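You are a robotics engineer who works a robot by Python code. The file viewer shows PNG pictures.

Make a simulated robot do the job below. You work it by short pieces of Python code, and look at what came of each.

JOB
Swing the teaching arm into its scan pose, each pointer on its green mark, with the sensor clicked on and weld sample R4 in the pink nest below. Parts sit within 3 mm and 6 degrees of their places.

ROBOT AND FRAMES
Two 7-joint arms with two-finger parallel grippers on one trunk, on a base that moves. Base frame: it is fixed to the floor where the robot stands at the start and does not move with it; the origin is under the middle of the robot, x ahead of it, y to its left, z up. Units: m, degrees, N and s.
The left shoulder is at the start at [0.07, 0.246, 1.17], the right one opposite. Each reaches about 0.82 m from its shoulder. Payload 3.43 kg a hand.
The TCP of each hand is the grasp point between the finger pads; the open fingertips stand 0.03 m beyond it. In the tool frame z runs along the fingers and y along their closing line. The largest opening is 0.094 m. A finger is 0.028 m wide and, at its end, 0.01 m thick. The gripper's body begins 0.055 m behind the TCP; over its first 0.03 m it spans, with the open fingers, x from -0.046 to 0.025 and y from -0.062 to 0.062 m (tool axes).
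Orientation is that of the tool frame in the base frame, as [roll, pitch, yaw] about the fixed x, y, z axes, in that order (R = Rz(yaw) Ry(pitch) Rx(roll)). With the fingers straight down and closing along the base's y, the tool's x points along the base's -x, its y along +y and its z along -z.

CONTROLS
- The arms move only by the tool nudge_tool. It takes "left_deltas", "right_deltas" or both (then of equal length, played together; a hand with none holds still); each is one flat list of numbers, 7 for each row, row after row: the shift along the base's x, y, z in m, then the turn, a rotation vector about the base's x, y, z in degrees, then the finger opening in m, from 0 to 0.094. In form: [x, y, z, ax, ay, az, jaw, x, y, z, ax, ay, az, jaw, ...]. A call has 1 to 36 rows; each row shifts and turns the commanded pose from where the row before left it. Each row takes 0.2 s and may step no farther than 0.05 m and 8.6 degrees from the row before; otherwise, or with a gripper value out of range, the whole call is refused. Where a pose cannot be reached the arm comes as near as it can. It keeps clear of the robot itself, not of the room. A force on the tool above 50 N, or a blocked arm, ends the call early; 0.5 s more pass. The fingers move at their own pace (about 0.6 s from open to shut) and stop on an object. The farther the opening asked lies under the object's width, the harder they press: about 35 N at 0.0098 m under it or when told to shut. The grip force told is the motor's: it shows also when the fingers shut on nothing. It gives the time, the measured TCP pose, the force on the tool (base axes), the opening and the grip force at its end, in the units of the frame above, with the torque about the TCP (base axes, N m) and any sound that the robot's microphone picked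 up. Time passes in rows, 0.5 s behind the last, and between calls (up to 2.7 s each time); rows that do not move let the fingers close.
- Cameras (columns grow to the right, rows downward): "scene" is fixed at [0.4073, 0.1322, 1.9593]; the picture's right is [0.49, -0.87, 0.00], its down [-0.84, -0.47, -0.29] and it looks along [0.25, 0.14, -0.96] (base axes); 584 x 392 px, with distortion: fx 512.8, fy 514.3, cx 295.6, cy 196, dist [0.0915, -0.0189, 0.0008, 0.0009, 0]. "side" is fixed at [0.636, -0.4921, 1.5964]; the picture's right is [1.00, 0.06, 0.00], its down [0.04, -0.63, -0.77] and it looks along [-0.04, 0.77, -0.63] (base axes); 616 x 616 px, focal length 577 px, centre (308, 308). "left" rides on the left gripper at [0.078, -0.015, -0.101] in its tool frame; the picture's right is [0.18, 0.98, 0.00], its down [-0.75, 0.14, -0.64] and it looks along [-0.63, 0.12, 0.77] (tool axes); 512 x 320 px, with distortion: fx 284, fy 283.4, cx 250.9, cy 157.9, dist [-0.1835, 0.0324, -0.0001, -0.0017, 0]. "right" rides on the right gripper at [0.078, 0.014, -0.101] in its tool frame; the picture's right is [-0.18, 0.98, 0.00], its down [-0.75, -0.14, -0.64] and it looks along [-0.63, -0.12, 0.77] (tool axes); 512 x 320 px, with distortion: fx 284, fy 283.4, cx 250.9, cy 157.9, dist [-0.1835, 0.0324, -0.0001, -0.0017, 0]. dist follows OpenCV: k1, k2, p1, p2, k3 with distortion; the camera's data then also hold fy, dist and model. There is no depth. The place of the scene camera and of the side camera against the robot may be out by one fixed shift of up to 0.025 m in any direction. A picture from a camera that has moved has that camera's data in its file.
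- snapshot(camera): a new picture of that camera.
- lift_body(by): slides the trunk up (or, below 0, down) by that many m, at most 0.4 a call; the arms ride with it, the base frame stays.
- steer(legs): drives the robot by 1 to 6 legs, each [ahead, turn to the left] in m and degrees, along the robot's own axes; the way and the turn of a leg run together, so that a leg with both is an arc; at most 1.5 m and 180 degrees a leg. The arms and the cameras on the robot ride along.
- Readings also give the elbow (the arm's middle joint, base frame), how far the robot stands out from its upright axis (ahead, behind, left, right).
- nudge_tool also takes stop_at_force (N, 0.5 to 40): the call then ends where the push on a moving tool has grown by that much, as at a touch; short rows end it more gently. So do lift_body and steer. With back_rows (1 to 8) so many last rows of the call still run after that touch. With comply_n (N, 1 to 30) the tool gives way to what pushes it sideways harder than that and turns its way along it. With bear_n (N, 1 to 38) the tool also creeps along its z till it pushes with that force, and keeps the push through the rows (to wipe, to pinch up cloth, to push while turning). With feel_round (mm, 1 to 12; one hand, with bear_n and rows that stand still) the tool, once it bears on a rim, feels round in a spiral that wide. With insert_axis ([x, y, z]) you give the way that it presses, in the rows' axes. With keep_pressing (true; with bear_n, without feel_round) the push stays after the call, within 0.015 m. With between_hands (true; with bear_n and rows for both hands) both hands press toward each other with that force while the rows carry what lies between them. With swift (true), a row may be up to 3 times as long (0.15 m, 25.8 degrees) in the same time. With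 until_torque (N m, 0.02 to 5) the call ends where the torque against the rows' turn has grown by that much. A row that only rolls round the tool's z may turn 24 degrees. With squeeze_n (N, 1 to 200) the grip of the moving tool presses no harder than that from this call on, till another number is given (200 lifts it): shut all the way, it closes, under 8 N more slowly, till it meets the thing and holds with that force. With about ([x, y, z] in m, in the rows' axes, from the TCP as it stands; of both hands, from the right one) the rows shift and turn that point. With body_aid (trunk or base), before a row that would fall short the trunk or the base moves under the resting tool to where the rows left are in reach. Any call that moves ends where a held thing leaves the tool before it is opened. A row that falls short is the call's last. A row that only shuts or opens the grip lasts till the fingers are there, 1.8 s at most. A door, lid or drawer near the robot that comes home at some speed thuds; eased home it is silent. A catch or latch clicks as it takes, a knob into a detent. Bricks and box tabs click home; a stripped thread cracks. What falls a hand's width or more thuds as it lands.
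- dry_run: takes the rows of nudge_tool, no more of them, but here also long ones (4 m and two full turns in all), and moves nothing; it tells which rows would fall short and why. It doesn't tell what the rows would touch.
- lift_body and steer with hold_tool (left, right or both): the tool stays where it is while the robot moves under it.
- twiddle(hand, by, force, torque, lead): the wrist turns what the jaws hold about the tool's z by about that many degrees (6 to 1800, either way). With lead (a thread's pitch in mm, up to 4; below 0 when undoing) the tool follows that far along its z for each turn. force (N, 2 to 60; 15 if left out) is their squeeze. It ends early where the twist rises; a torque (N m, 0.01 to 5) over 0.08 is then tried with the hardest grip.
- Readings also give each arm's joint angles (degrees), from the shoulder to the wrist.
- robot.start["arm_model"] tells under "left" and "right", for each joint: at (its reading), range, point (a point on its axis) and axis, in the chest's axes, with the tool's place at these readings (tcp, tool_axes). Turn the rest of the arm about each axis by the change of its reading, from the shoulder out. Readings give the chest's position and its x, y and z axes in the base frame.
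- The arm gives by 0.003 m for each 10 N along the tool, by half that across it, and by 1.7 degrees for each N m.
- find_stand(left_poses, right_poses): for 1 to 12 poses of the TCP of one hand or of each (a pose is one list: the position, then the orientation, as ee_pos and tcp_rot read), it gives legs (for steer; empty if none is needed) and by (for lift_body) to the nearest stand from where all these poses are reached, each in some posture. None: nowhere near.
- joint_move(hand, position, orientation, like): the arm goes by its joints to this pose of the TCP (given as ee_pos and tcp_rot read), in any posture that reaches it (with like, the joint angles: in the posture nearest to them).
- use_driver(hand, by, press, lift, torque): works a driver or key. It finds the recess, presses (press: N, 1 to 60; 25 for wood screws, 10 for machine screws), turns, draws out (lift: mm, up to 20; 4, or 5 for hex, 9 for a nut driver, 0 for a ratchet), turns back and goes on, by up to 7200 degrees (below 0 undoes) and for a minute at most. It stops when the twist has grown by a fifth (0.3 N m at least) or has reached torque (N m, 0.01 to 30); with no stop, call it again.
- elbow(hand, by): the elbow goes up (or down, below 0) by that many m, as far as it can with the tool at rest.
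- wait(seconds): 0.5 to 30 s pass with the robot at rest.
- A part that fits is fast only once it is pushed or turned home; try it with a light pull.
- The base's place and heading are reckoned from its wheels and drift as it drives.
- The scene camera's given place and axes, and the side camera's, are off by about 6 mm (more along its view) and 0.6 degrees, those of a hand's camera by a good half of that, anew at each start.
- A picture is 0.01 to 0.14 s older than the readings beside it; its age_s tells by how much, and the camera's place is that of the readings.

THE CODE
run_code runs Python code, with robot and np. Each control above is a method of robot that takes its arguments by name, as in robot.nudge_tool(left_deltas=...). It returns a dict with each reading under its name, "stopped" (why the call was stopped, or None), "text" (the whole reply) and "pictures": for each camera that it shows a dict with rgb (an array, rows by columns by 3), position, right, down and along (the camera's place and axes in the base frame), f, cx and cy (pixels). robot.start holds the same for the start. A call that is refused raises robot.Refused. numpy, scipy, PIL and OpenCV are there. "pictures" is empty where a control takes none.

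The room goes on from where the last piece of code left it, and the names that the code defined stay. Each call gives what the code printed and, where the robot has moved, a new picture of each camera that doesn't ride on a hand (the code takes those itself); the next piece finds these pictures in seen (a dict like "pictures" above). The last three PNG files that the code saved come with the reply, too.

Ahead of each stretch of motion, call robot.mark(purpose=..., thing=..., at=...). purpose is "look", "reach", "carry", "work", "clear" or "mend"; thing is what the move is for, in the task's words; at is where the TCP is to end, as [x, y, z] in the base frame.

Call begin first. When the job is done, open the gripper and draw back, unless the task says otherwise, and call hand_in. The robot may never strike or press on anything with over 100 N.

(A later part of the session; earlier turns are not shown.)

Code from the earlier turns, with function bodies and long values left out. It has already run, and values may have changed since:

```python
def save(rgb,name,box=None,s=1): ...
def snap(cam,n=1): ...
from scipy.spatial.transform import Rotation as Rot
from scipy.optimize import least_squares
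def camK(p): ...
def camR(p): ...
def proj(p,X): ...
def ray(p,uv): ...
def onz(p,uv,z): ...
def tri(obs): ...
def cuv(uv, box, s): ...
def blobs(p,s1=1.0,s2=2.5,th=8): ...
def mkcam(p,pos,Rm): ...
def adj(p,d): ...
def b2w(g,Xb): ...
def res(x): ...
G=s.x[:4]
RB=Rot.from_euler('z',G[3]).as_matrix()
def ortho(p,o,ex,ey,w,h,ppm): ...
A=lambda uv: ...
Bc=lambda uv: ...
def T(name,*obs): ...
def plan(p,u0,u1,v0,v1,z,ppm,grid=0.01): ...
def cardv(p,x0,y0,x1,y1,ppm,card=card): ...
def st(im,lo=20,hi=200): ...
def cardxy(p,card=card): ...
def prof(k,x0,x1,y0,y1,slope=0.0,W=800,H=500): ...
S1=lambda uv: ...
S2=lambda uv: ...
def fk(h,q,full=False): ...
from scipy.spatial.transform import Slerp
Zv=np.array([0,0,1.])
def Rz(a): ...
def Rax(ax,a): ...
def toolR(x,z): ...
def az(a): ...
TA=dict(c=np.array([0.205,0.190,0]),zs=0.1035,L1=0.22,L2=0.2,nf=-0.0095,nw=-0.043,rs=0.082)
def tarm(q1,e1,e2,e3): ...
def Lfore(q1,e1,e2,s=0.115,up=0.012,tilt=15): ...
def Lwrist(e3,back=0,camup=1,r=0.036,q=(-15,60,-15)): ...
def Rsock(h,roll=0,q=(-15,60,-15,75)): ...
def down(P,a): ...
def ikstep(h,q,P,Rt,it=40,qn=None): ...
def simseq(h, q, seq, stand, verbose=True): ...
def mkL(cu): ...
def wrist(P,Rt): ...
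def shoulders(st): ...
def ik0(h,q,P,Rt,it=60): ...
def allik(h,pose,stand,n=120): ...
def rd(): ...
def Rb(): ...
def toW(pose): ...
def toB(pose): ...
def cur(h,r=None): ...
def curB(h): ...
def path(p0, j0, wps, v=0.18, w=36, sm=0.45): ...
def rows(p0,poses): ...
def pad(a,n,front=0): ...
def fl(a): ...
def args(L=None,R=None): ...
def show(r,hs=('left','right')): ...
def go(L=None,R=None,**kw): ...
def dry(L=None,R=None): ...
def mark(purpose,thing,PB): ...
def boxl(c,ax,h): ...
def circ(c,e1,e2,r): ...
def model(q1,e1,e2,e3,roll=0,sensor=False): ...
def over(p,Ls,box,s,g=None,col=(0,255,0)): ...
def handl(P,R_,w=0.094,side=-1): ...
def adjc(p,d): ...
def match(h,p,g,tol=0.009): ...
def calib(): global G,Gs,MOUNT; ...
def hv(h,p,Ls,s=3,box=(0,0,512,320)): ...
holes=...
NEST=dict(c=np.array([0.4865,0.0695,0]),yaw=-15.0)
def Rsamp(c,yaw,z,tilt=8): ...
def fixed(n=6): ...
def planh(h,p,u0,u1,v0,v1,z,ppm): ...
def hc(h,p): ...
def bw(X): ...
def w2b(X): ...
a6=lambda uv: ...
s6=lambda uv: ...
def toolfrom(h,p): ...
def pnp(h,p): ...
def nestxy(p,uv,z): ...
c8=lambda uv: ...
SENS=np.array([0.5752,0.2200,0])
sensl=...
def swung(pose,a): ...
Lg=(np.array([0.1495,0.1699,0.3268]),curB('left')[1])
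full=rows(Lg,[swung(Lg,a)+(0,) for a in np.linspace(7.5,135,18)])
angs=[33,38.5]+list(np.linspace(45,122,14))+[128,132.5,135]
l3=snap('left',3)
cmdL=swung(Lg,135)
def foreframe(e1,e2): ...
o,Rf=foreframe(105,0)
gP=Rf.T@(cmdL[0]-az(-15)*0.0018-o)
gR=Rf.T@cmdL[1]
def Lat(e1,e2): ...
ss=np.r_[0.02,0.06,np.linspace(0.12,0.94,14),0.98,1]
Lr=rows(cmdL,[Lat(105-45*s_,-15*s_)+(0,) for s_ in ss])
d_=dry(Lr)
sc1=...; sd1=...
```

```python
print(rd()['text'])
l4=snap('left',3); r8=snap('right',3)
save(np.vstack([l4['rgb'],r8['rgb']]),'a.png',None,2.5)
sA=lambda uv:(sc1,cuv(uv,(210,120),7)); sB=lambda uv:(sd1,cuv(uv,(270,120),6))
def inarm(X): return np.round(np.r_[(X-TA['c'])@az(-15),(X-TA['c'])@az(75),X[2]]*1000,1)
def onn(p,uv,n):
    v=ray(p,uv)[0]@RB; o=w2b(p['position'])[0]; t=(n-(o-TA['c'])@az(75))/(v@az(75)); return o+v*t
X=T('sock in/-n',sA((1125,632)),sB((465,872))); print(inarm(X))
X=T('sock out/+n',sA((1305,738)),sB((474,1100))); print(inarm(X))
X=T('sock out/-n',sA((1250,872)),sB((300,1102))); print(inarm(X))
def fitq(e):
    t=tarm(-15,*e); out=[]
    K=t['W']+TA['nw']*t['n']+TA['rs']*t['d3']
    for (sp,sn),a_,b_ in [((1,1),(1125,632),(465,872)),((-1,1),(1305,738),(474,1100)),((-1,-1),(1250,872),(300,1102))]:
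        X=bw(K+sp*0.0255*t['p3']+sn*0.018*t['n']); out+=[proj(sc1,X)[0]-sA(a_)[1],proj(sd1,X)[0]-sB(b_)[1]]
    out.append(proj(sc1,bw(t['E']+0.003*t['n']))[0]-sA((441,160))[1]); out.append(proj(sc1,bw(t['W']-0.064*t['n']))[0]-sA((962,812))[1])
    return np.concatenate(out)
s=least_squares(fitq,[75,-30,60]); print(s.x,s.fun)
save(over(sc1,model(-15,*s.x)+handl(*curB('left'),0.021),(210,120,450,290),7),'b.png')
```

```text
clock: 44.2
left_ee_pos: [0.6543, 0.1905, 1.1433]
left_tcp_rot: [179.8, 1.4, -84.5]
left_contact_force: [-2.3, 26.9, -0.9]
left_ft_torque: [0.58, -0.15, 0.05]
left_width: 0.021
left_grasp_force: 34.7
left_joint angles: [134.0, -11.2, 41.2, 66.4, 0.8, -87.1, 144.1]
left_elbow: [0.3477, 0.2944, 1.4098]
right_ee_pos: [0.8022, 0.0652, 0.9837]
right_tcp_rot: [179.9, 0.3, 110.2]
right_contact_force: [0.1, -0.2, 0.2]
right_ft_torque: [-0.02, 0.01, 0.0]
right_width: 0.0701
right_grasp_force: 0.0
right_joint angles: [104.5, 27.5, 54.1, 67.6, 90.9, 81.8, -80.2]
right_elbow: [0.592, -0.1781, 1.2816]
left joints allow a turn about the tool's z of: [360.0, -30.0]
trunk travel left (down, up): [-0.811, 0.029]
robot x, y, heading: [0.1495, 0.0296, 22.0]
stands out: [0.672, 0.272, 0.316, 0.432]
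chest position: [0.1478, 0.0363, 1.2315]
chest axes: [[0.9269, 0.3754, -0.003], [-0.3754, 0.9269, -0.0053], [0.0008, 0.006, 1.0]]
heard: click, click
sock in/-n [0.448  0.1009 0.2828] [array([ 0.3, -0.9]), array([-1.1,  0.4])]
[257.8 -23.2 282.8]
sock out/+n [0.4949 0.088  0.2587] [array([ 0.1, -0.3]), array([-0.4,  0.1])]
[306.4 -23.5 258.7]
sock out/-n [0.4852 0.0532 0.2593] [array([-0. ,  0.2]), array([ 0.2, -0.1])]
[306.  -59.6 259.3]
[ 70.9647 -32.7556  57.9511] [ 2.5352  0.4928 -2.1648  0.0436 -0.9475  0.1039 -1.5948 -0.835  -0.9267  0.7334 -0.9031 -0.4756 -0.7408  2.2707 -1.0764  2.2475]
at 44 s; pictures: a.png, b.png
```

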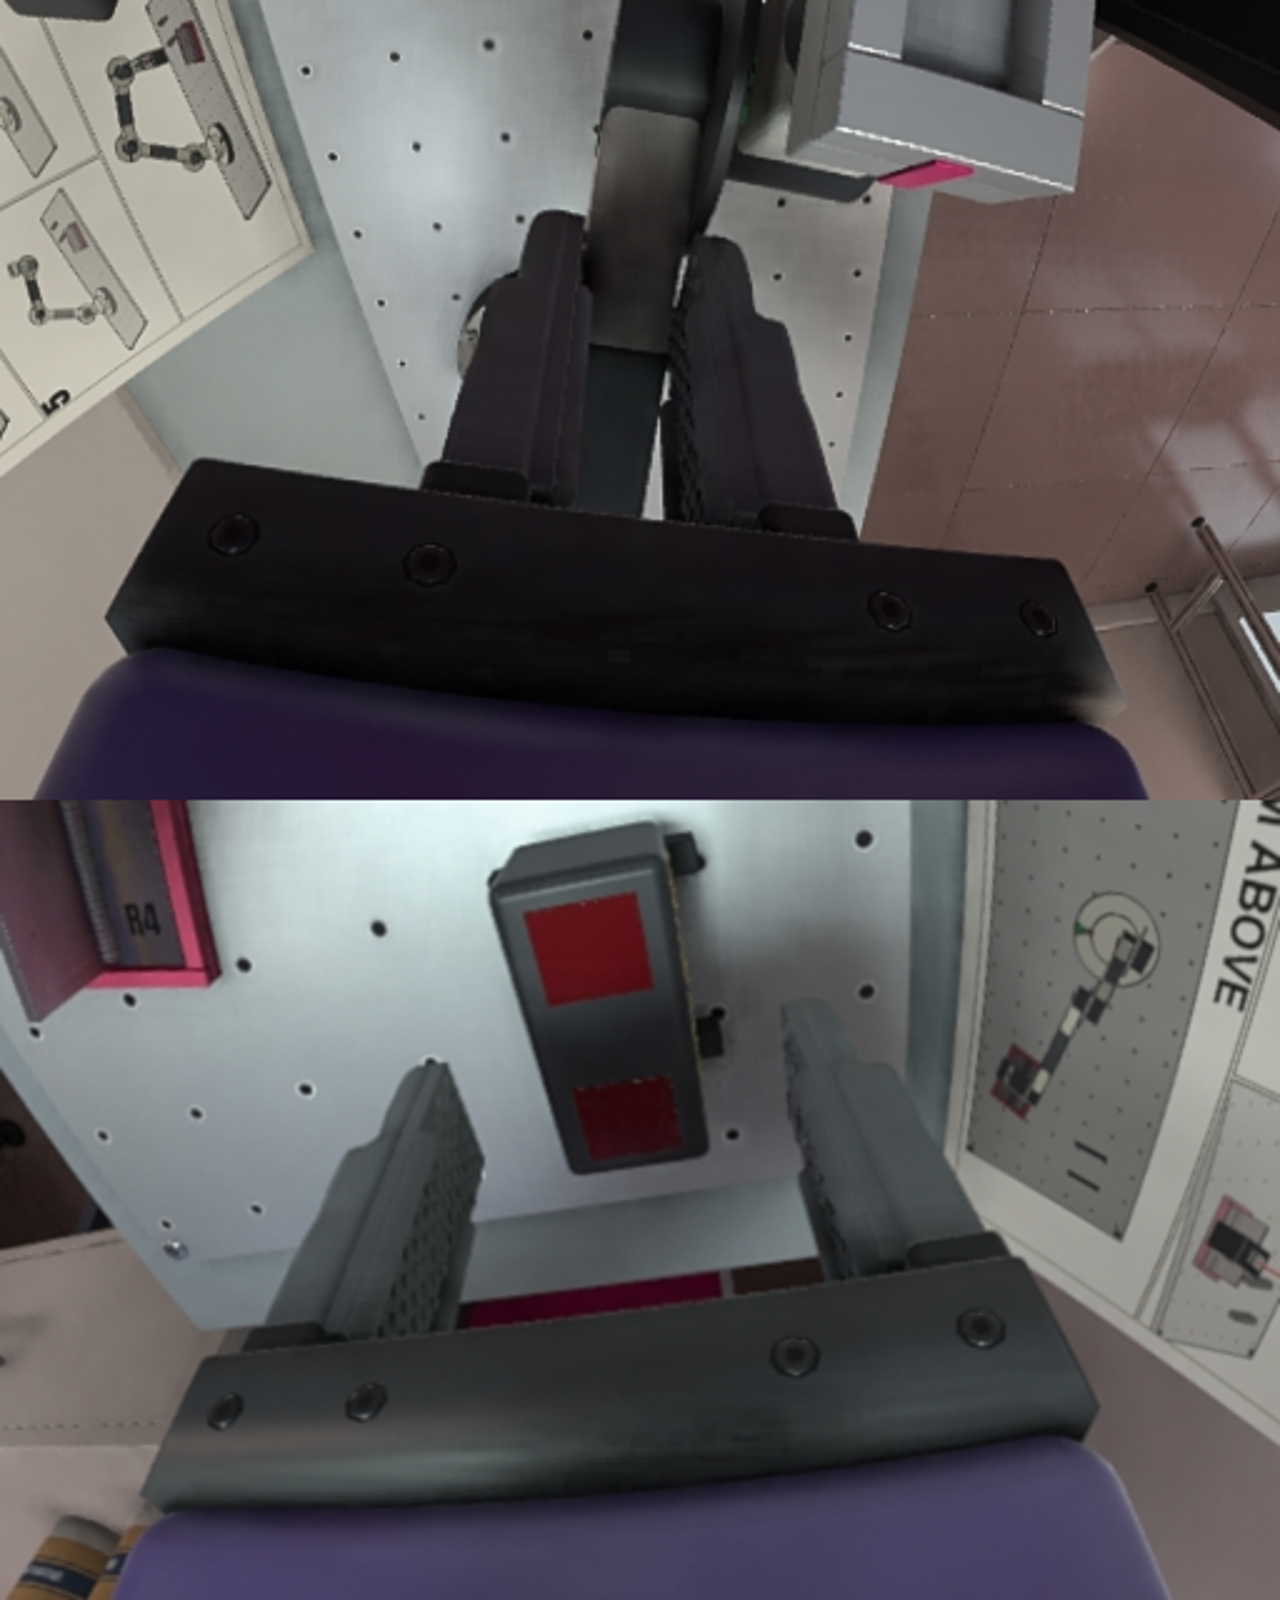

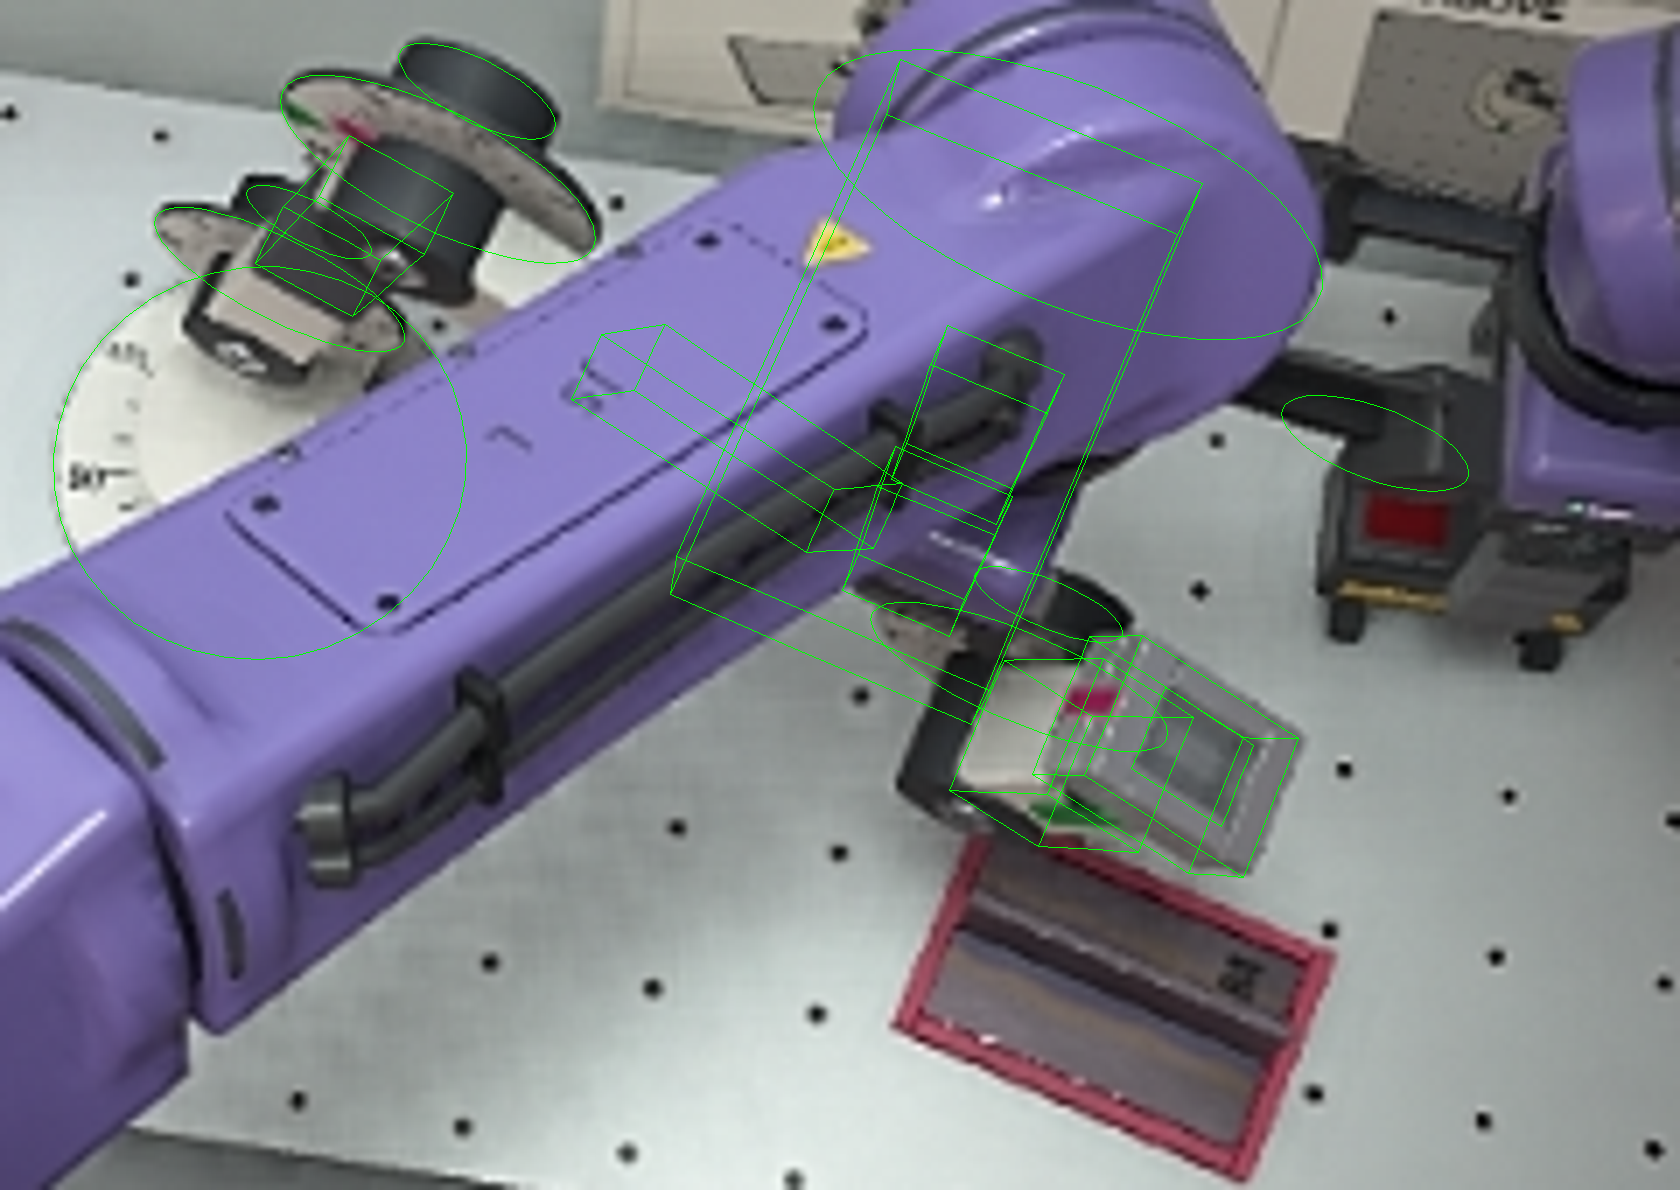

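```python
cmdL=Lat(60,-15); m0=curB('left'); t=tarm(-15,71,-33,57); nn=t['n']
def about(pose,c,ax,a): Rm=Rax(ax,a); return c+Rm@(pose[0]-c),Rm@pose[1]
lat=((cmdL[0]-m0[0])@nn)*nn
base=(m0[0]+lat+Zv*0.001,cmdL[1]); pre=cmdL[0]-base[0]
seq=[]
for s_,f_ in zip([0.03,0.1,0.2,0.32,0.44,0.56,0.68,0.8,0.9,0.97,1],[0.75,0.45,0.2,0.05,0,0,0,0,0,0,0]):
    P,R_=about(base,t['S'],nn,11.2*s_); seq.append((P+f_*pre,R_,0))
Lr=rows(cmdL,seq); print(inarm(seq[-1][0]))
d_=dry(Lr)
if 'every row is in reach' in d_['text']:
    mark('work','teaching arm shoulder',seq[-1][0])
    r=go(Lr); cmdL=seq[-1][:2]; print(inarm(curB('left')[0]))
    sc1,sd1=fixed(3); l4=snap('left',3)
    save(over(sd1,model(-15,60,-45,45),(270,170,420,395),6),'a.png')
    save(over(sc1,model(-15,60,-45,45),(210,120,450,290),7),'b.png')
    save(l4['rgb'],'c.png',None,2.5)
```

```text
[236.2 -10.3 228.7]
11 rows: every row is in reach
t 46.9 stopped: None {'heard': 'click'}
left B [428.2 118.9 232. ] x [ 0.945 -0.254 -0.204] z [-0.198  0.051 -0.979] F [-6.9  2.6  3.6] T [ 0.16  0.34 -0.11] w 0.0207 g 35.4 q [128.2, -18.2, 43.1, 61.9, -8.0, -91.3, 153.2]
[234.  -10.9 232. ]
at 47 s; pictures: scene, side, a.png, b.png, c.png
```

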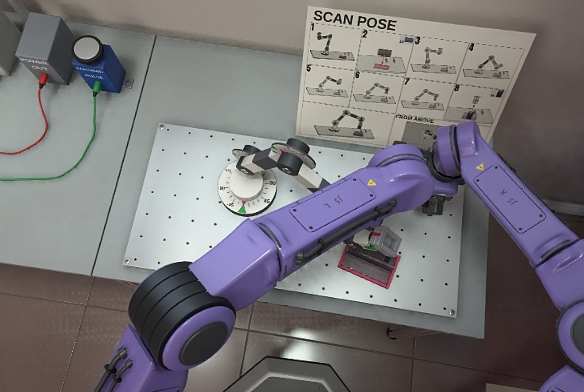

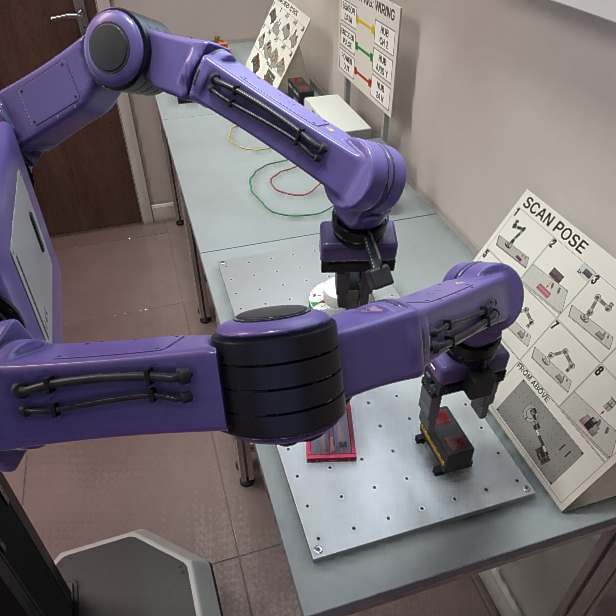

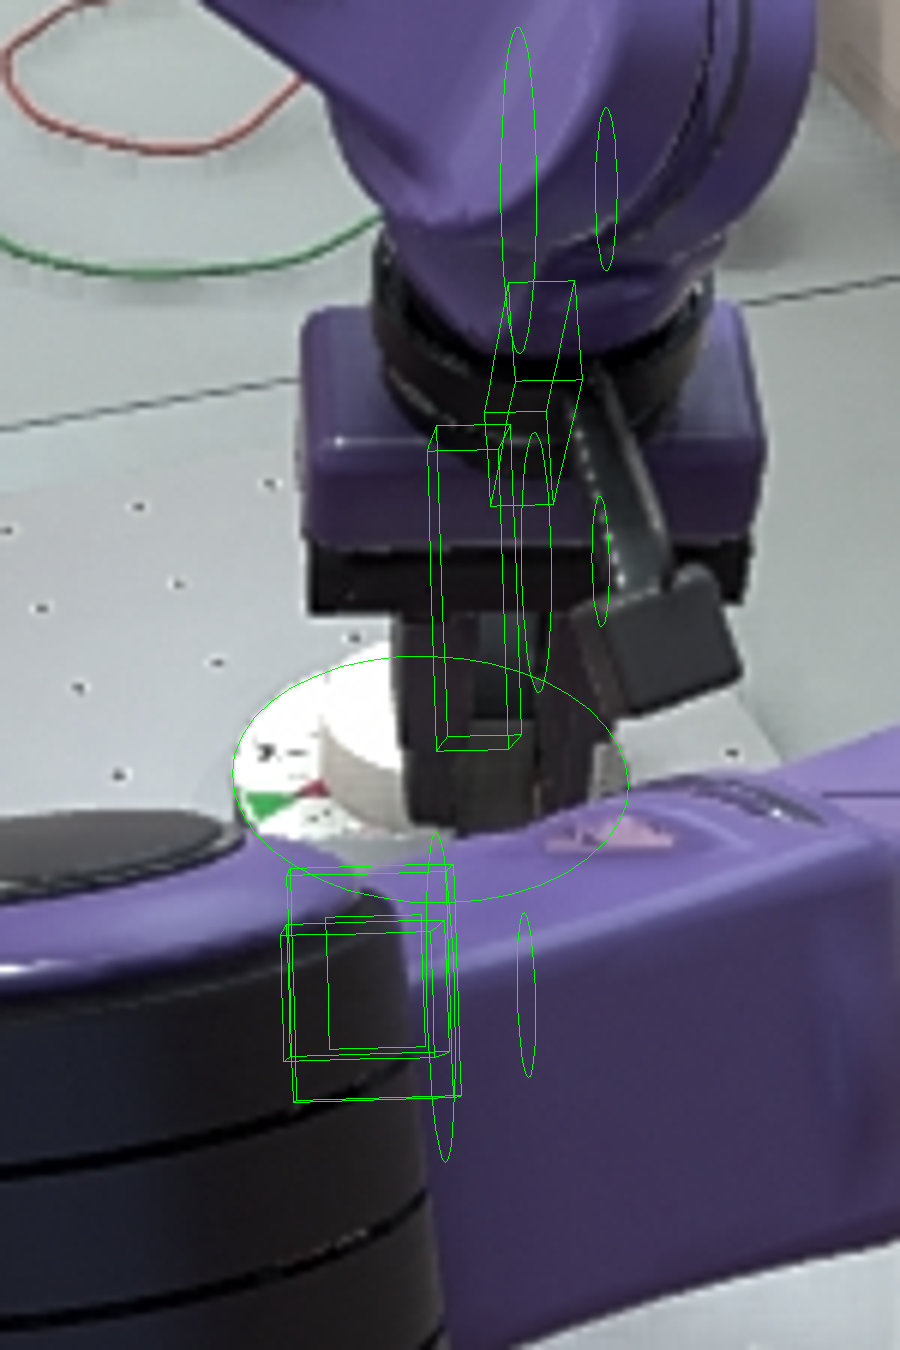

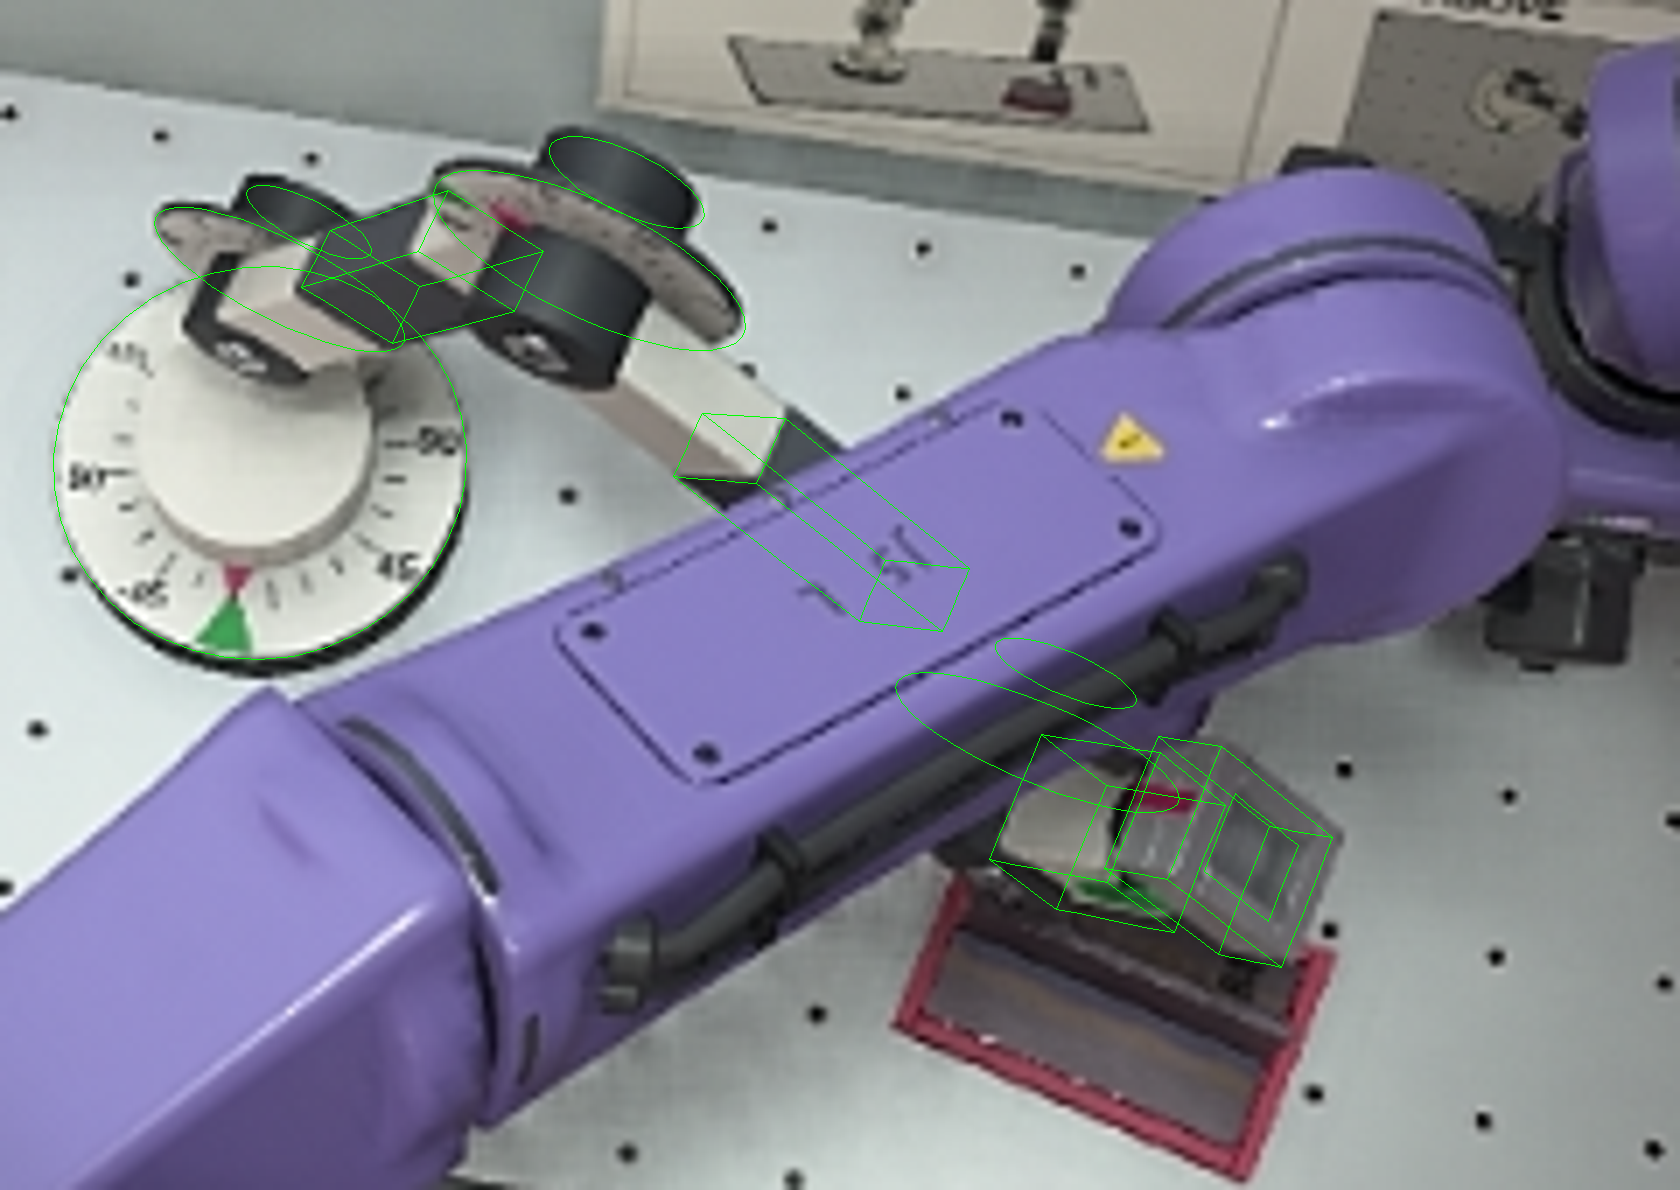

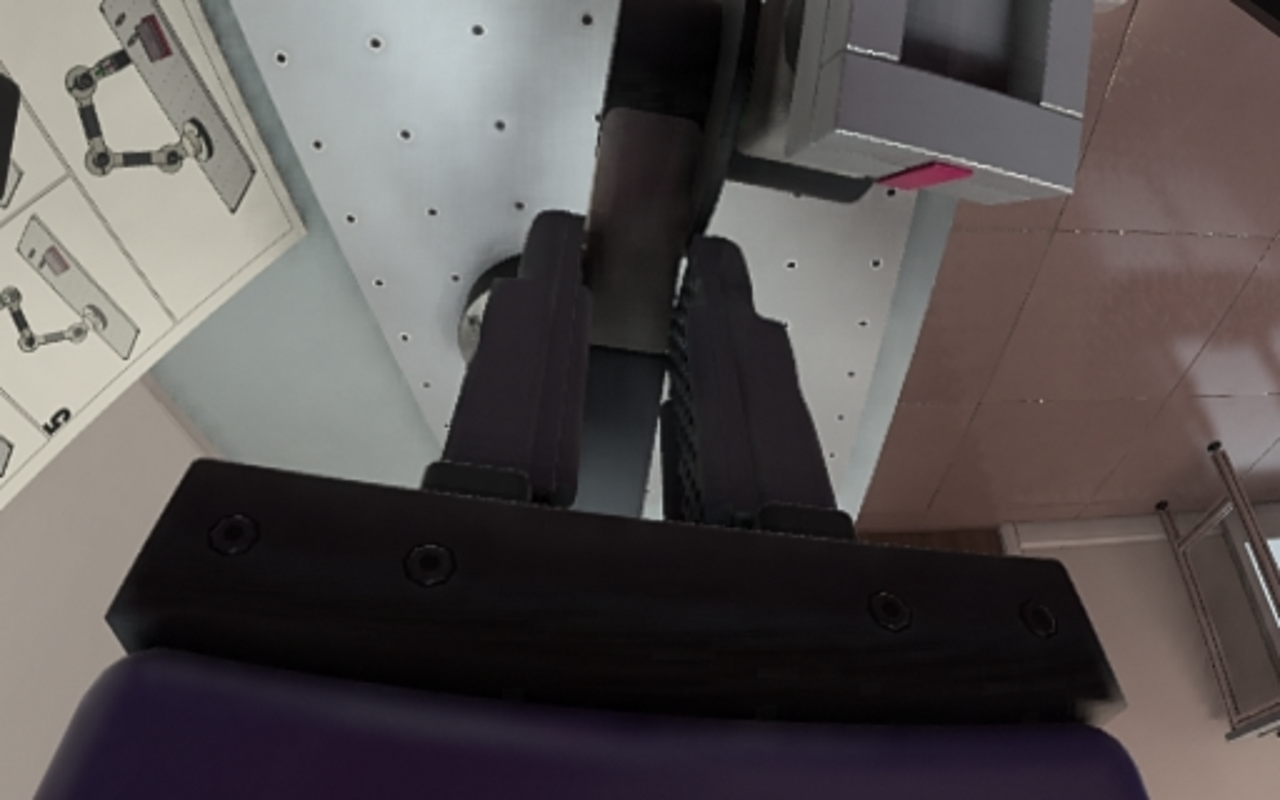

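```python
def sdbox(X,c,ax,h):
    q=np.abs((X-c)@np.array(ax).T)-h; return np.linalg.norm(np.maximum(q,0),axis=1)+np.minimum(q.max(1),0)
def sdcyl(X,c,ax,r,h):
    d=X-c; z=d@ax; q=np.c_[np.linalg.norm(d-np.outer(z,ax),axis=1)-r,np.abs(z)-h]; return np.linalg.norm(np.maximum(q,0),axis=1)+np.minimum(q.max(1),0)
def world_sd(X,q,roll=0,sensor=False):
    t=tarm(*q); n=t['n']; K=t['W']+TA['nw']*n; Rr_=Rax(t['d3'],roll); ax=[t['d3'],Rr_@n,Rr_@t['p3']]
    o=dict(fore=sdbox(X,t['E']+0.1*t['d2']+TA['nf']*n,[t['d2'],n,t['p2']],[0.1,0.010,0.015]),
      upper=sdbox(X,t['S']+0.11*t['d1']+0.017*n,[t['d1'],n,t['d'](q[1]+90)],[0.11,0.01,0.015]),
      edisk=sdcyl(X,t['E']+0.003*n,n,0.04,0.002),ehub=sdcyl(X,t['E']+0.002*n,n,0.021,0.026),
      wdisk=sdcyl(X,t['W']-0.022*n,n,0.04,0.002),whub=sdcyl(X,t['W']-0.032*n,n,0.021,0.033),
      link=sdbox(X,K+0.025*t['d3'],[t['d3'],n,t['p3']],[0.025,0.018,0.015]),sock=sdbox(X,K+0.072*t['d3'],ax,[0.01,0.018,0.027]),
      samp=sdbox(X,NEST['c']+Zv*0.025,[az(-15),az(75),Zv],[0.057,0.037,0.025]),board=X[:,2],
      card=(X-[0,0.336,-0.008])@np.array([0,-0.867,0.498]))
    if sensor: o['sensor']=sdbox(X,K+0.104*t['d3'],ax,[0.022,0.02,0.042])
    return o
def boxpts(c,h,k=4): return np.array([[x,y,z] for x in np.linspace(-1,1,k) for y in np.linspace(-1,1,k) for z in np.linspace(-1,1,k)])*h+c
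def handpts(w,side):
    w=max(w-0.005,0)
    o=dict(fing=np.vstack([boxpts([0,s_*(w/2+0.0055),0.014],[0.014,0.0055,0.016]) for s_ in(-1,1)]+[boxpts([0,s_*(w/2+0.009),-0.028],[0.015,0.009,0.027]) for s_ in(-1,1)]),
      body=np.vstack([boxpts([0,0,-0.08],[0.025,0.062,0.025],6),boxpts([-0.035,0,-0.09],[0.012,0.03,0.022]),boxpts([0,0,-0.135],[0.033,0.033,0.03])]),
      cam=boxpts([0.086,0.016*side,-0.11],[0.018,0.016,0.018]),wrist=boxpts([0,0,-0.19],[0.042,0.042,0.04]))
    return o
def clear(poses,h,q,roll=0,sensor=False,every=1):
    for i,(P,R_,j) in enumerate(poses):
        if i%every and i!=len(poses)-1: continue
        best=[]
        for k,pts in handpts(j,-1 if h=='left' else 1).items():
            o=world_sd(P+pts@R_.T,q,roll,sensor); kk=min(o,key=lambda a:o[a].min()); best.append('%s-%s %d'%(k,kk,o[kk].min()*1000))
        print(i,inarm(P),best)
qT=(-15,60,-45,45)
t=tarm(*qT); m0=cmdL
L2=lambda back,e3=45,q=(-15,60,-45): Lwrist(e3,back+0.001,-1,0.036,q)
Rend=L2(0)[1]; sl=Slerp([0,1],Rot.from_matrix([m0[1],Rend]))
w1=(m0[0]-m0[1][:,2]*0.035-t['a']*0.008,m0[1])
w2=(TA['c']+0.235*t['a']-0.10*t['n']+Zv*0.255,sl(0.25).as_matrix())
w3=(L2(0.075)[0]+Zv*0.025-0.015*t['a'],sl(0.8).as_matrix())
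poses=[(m0[0]-0.003*t['a']+0.002*Zv,m0[1],0.045),(m0[0]-0.003*t['a']+0.002*Zv,m0[1],0.045)]
poses+=path(poses[-1][:2],0.045,[(w1,0.048,0.09),(w2,0.055),(w3,0.06),(L2(0.055),0.06)],v=0.15,w=38)
clear(poses,'left',qT,every=2)
Lr=rows(cmdL,poses); d_=dry(Lr)
stand=(*toB((np.r_[0.1496,0.0295,0],np.eye(3)))[0][:2],22-np.degrees(G[3]),1.2315); print(stand)
simseq('left',rd()['left_joint angles'],[('w1',w1),('w2',w2),('w3',w3),('pre',L2(0.055)),('L2',L2(0)),('el',L2(0,75,(-15,60,-15)))]+[('w%d'%e,L2(0,e,(-15,60,-15))) for e in(20,-35,-90)],stand)
```

```text
0 [233.2 -10.3 230.7] ['fing-wdisk 9', 'body-edisk 50', 'cam-sock 84', 'wrist-edisk 103']
2 [233.4 -10.4 235.2] ['fing-fore 10', 'body-edisk 51', 'cam-sock 88', 'wrist-edisk 106']
4 [234.6 -16.7 257.1] ['fing-fore 16', 'body-edisk 62', 'cam-sock 106', 'wrist-edisk 126']
6 [234.9 -48.9 259.6] ['fing-fore 20', 'body-sock 73', 'cam-sock 99', 'wrist-edisk 152']
8 [235.2 -85.8 256. ] ['fing-sock 31', 'body-sock 62', 'cam-sock 96', 'wrist-sock 152']
10 [ 238.4 -104.3  248.5] ['fing-sock 24', 'body-sock 56', 'cam-sock 106', 'wrist-sock 153']
12 [ 243.6 -110.8  238.5] ['fing-sock 23', 'body-sock 59', 'cam-sock 116', 'wrist-sock 156']
14 [ 248.7 -117.4  228.5] ['fing-sock 19', 'body-sock 68', 'cam-sock 132', 'wrist-sock 165']
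16 [ 253.9 -123.9  218.5] ['fing-sock 17', 'body-sock 80', 'cam-board 148', 'wrist-sock 177']
18 [ 259.1 -130.4  208.4] ['fing-sock 27', 'body-sock 96', 'cam-board 123', 'wrist-board 187']
20 [ 265.6 -128.9  196.9] ['fing-link 30', 'body-sock 106', 'cam-board 102', 'wrist-board 156']
22 [ 273.3 -118.7  183.9] ['fing-whub 25', 'body-sock 109', 'cam-board 86', 'wrist-board 129']
24 [ 276.9 -114.   178.1] ['fing-whub 23', 'body-whub 103', 'cam-board 81', 'wrist-board 118']
25 rows: every row is in reach
(np.float64(0.3793038790900106), np.float64(-0.4019030788093936), np.float64(91.75651393927363), 1.2315)
w1         [131 -17  45  62  -5 -95 154] err 0.0 elbow [ 0.23 -0.12  0.52]
w2         [151 -18  52  96 -28 -82 152] err 0.0 elbow [ 0.24 -0.19  0.59]
w3         [ 131  -23   56  121  -85 -122  168] err 5.1 elbow [ 0.26 -0.13  0.51]
pre        [ 117  -19   45  121 -116 -128  151] err 0.0 elbow [ 0.24 -0.09  0.46]
L2         [ 111  -13   45  113 -130 -116  136] err 0.0 elbow [ 0.21 -0.07  0.44]
el         [ 110   -2   65  116 -131 -115  144] err 0.0 elbow [ 0.16 -0.06  0.45]
w20        [ 117  -13   59  111 -124 -113   99] err 0.0 elbow [ 0.22 -0.08  0.47]
w-35       [ 118  -18   54  109 -122 -113   51] err 0.0 elbow [ 0.24 -0.09  0.47]
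w-90       [ 119  -17   49  112 -124 -113    1] err 0.0 elbow [ 0.23 -0.09  0.47]
at 47 s; pictures: scene, side
```

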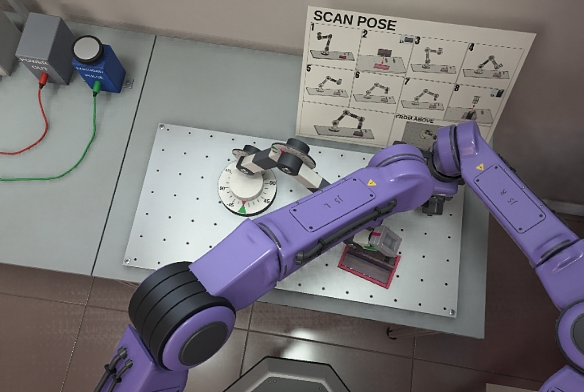

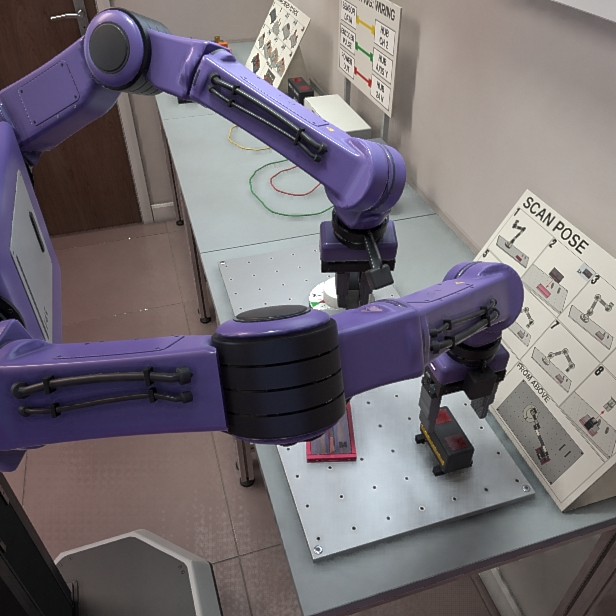

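```python
w2=(TA['c']+0.228*t['a']-0.108*t['n']+Zv*0.257,sl(0.25).as_matrix())
w3=(L2(0.08)[0]+Zv*0.02-0.02*t['a'],sl(0.8).as_matrix())
poses=[(m0[0]-0.003*t['a']+0.002*Zv,m0[1],0.045),(m0[0]-0.003*t['a']+0.002*Zv,m0[1],0.045)]
poses+=path(poses[-1][:2],0.045,[(w1,0.048,0.09),(w2,0.055),(w3,0.06),(L2(0.06),0.06)],v=0.15,w=38)
clear(poses,'left',qT,every=3)
Lr=rows(cmdL,poses)
p0=(np.array([0.5760,0.2202,0.1130]),down([0,0,0],180)[1]); print(curB('right'))
Rr=rows(p0,path(p0,0.07,[(down([0.5752,0.2200,0.050],180),0.066,0.06)])); Rr=pad(Rr,len(Lr),len(Lr)-len(Rr))
d_=dry(Lr,Rr)
if 'every row is in reach' in d_['text']:
    mark('reach','teaching arm wrist link',L2(0)[0])
    r=go(Lr,Rr); cmdL=poses[-1][:2]; print(cmdL)
    sc1,sd1=fixed(3); l5=snap('left',4); r8=snap('right',3)
    save(hv('left',l5,model(*qT)),'a.png'); save(hv('right',r8,sensl(SENS)+holes),'b.png')
    save(over(sc1,model(*qT),(210,120,450,290),7),'c.png')
```

```text
0 [233.2 -10.3 230.7] ['fing-wdisk 9', 'body-edisk 50', 'cam-sock 84', 'wrist-edisk 103']
3 [233.9 -10.8 246.1] ['fing-fore 12', 'body-edisk 55', 'cam-sock 98', 'wrist-edisk 114']
6 [231.9 -52.3 260.5] ['fing-fore 19', 'body-sock 74', 'cam-sock 99', 'wrist-edisk 150']
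9 [ 229.6 -105.7  254.5] ['fing-sock 35', 'body-sock 59', 'cam-sock 103', 'wrist-sock 154']
12 [ 237.2 -117.9  238.2] ['fing-link 31', 'body-sock 61', 'cam-sock 121', 'wrist-sock 158']
15 [ 245.5 -126.8  221.2] ['fing-sock 24', 'body-sock 75', 'cam-sock 147', 'wrist-sock 172']
18 [ 253.9 -135.7  204.2] ['fing-link 31', 'body-sock 99', 'cam-board 119', 'wrist-board 183']
21 [ 267.  -128.8  187.9] ['fing-link 32', 'body-sock 113', 'cam-board 91', 'wrist-board 139']
24 [ 276.9 -119.   178.1] ['fing-whub 27', 'body-whub 108', 'cam-board 81', 'wrist-board 118']
(array([0.5762, 0.2203, 0.1128]), array([[-1.    ,  0.0008,  0.    ],
       [ 0.0008,  1.    ,  0.0017],
       [ 0.    ,  0.0017, -1.    ]]))
25 rows: every row is in reach
t 52.9 stopped: None {}
left B [440.2   3.5 178.4] x [-0.685  0.188 -0.703] z [0.261 0.965 0.004] F [ 0.4 -0.7 -0.3] T [ 0.03 -0.01  0.  ] w 0.0598 g 0.1 q [109.3, -12.2, 47.1, 121.8, -121.4, -132.8, 145.3]
right B [575.2 220.9  50. ] x [-1.     0.001  0.002] z [-0.002  0.    -1.   ] F [ 0.3 -0.  -0.4] T [ 0.03 -0.02  0.01] w 0.0663 g 0.0 q [96.7, 25.5, 54.2, 63.2, 90.9, 75.6, -78.6]
(array([0.4416, 0.0034, 0.1781]), array([[-0.683 , -0.683 ,  0.2588],
       [ 0.183 ,  0.183 ,  0.9659],
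       [-0.7071,  0.7071,  0.    ]]))
at 53 s; pictures: scene, side, a.png, b.png, c.png
```

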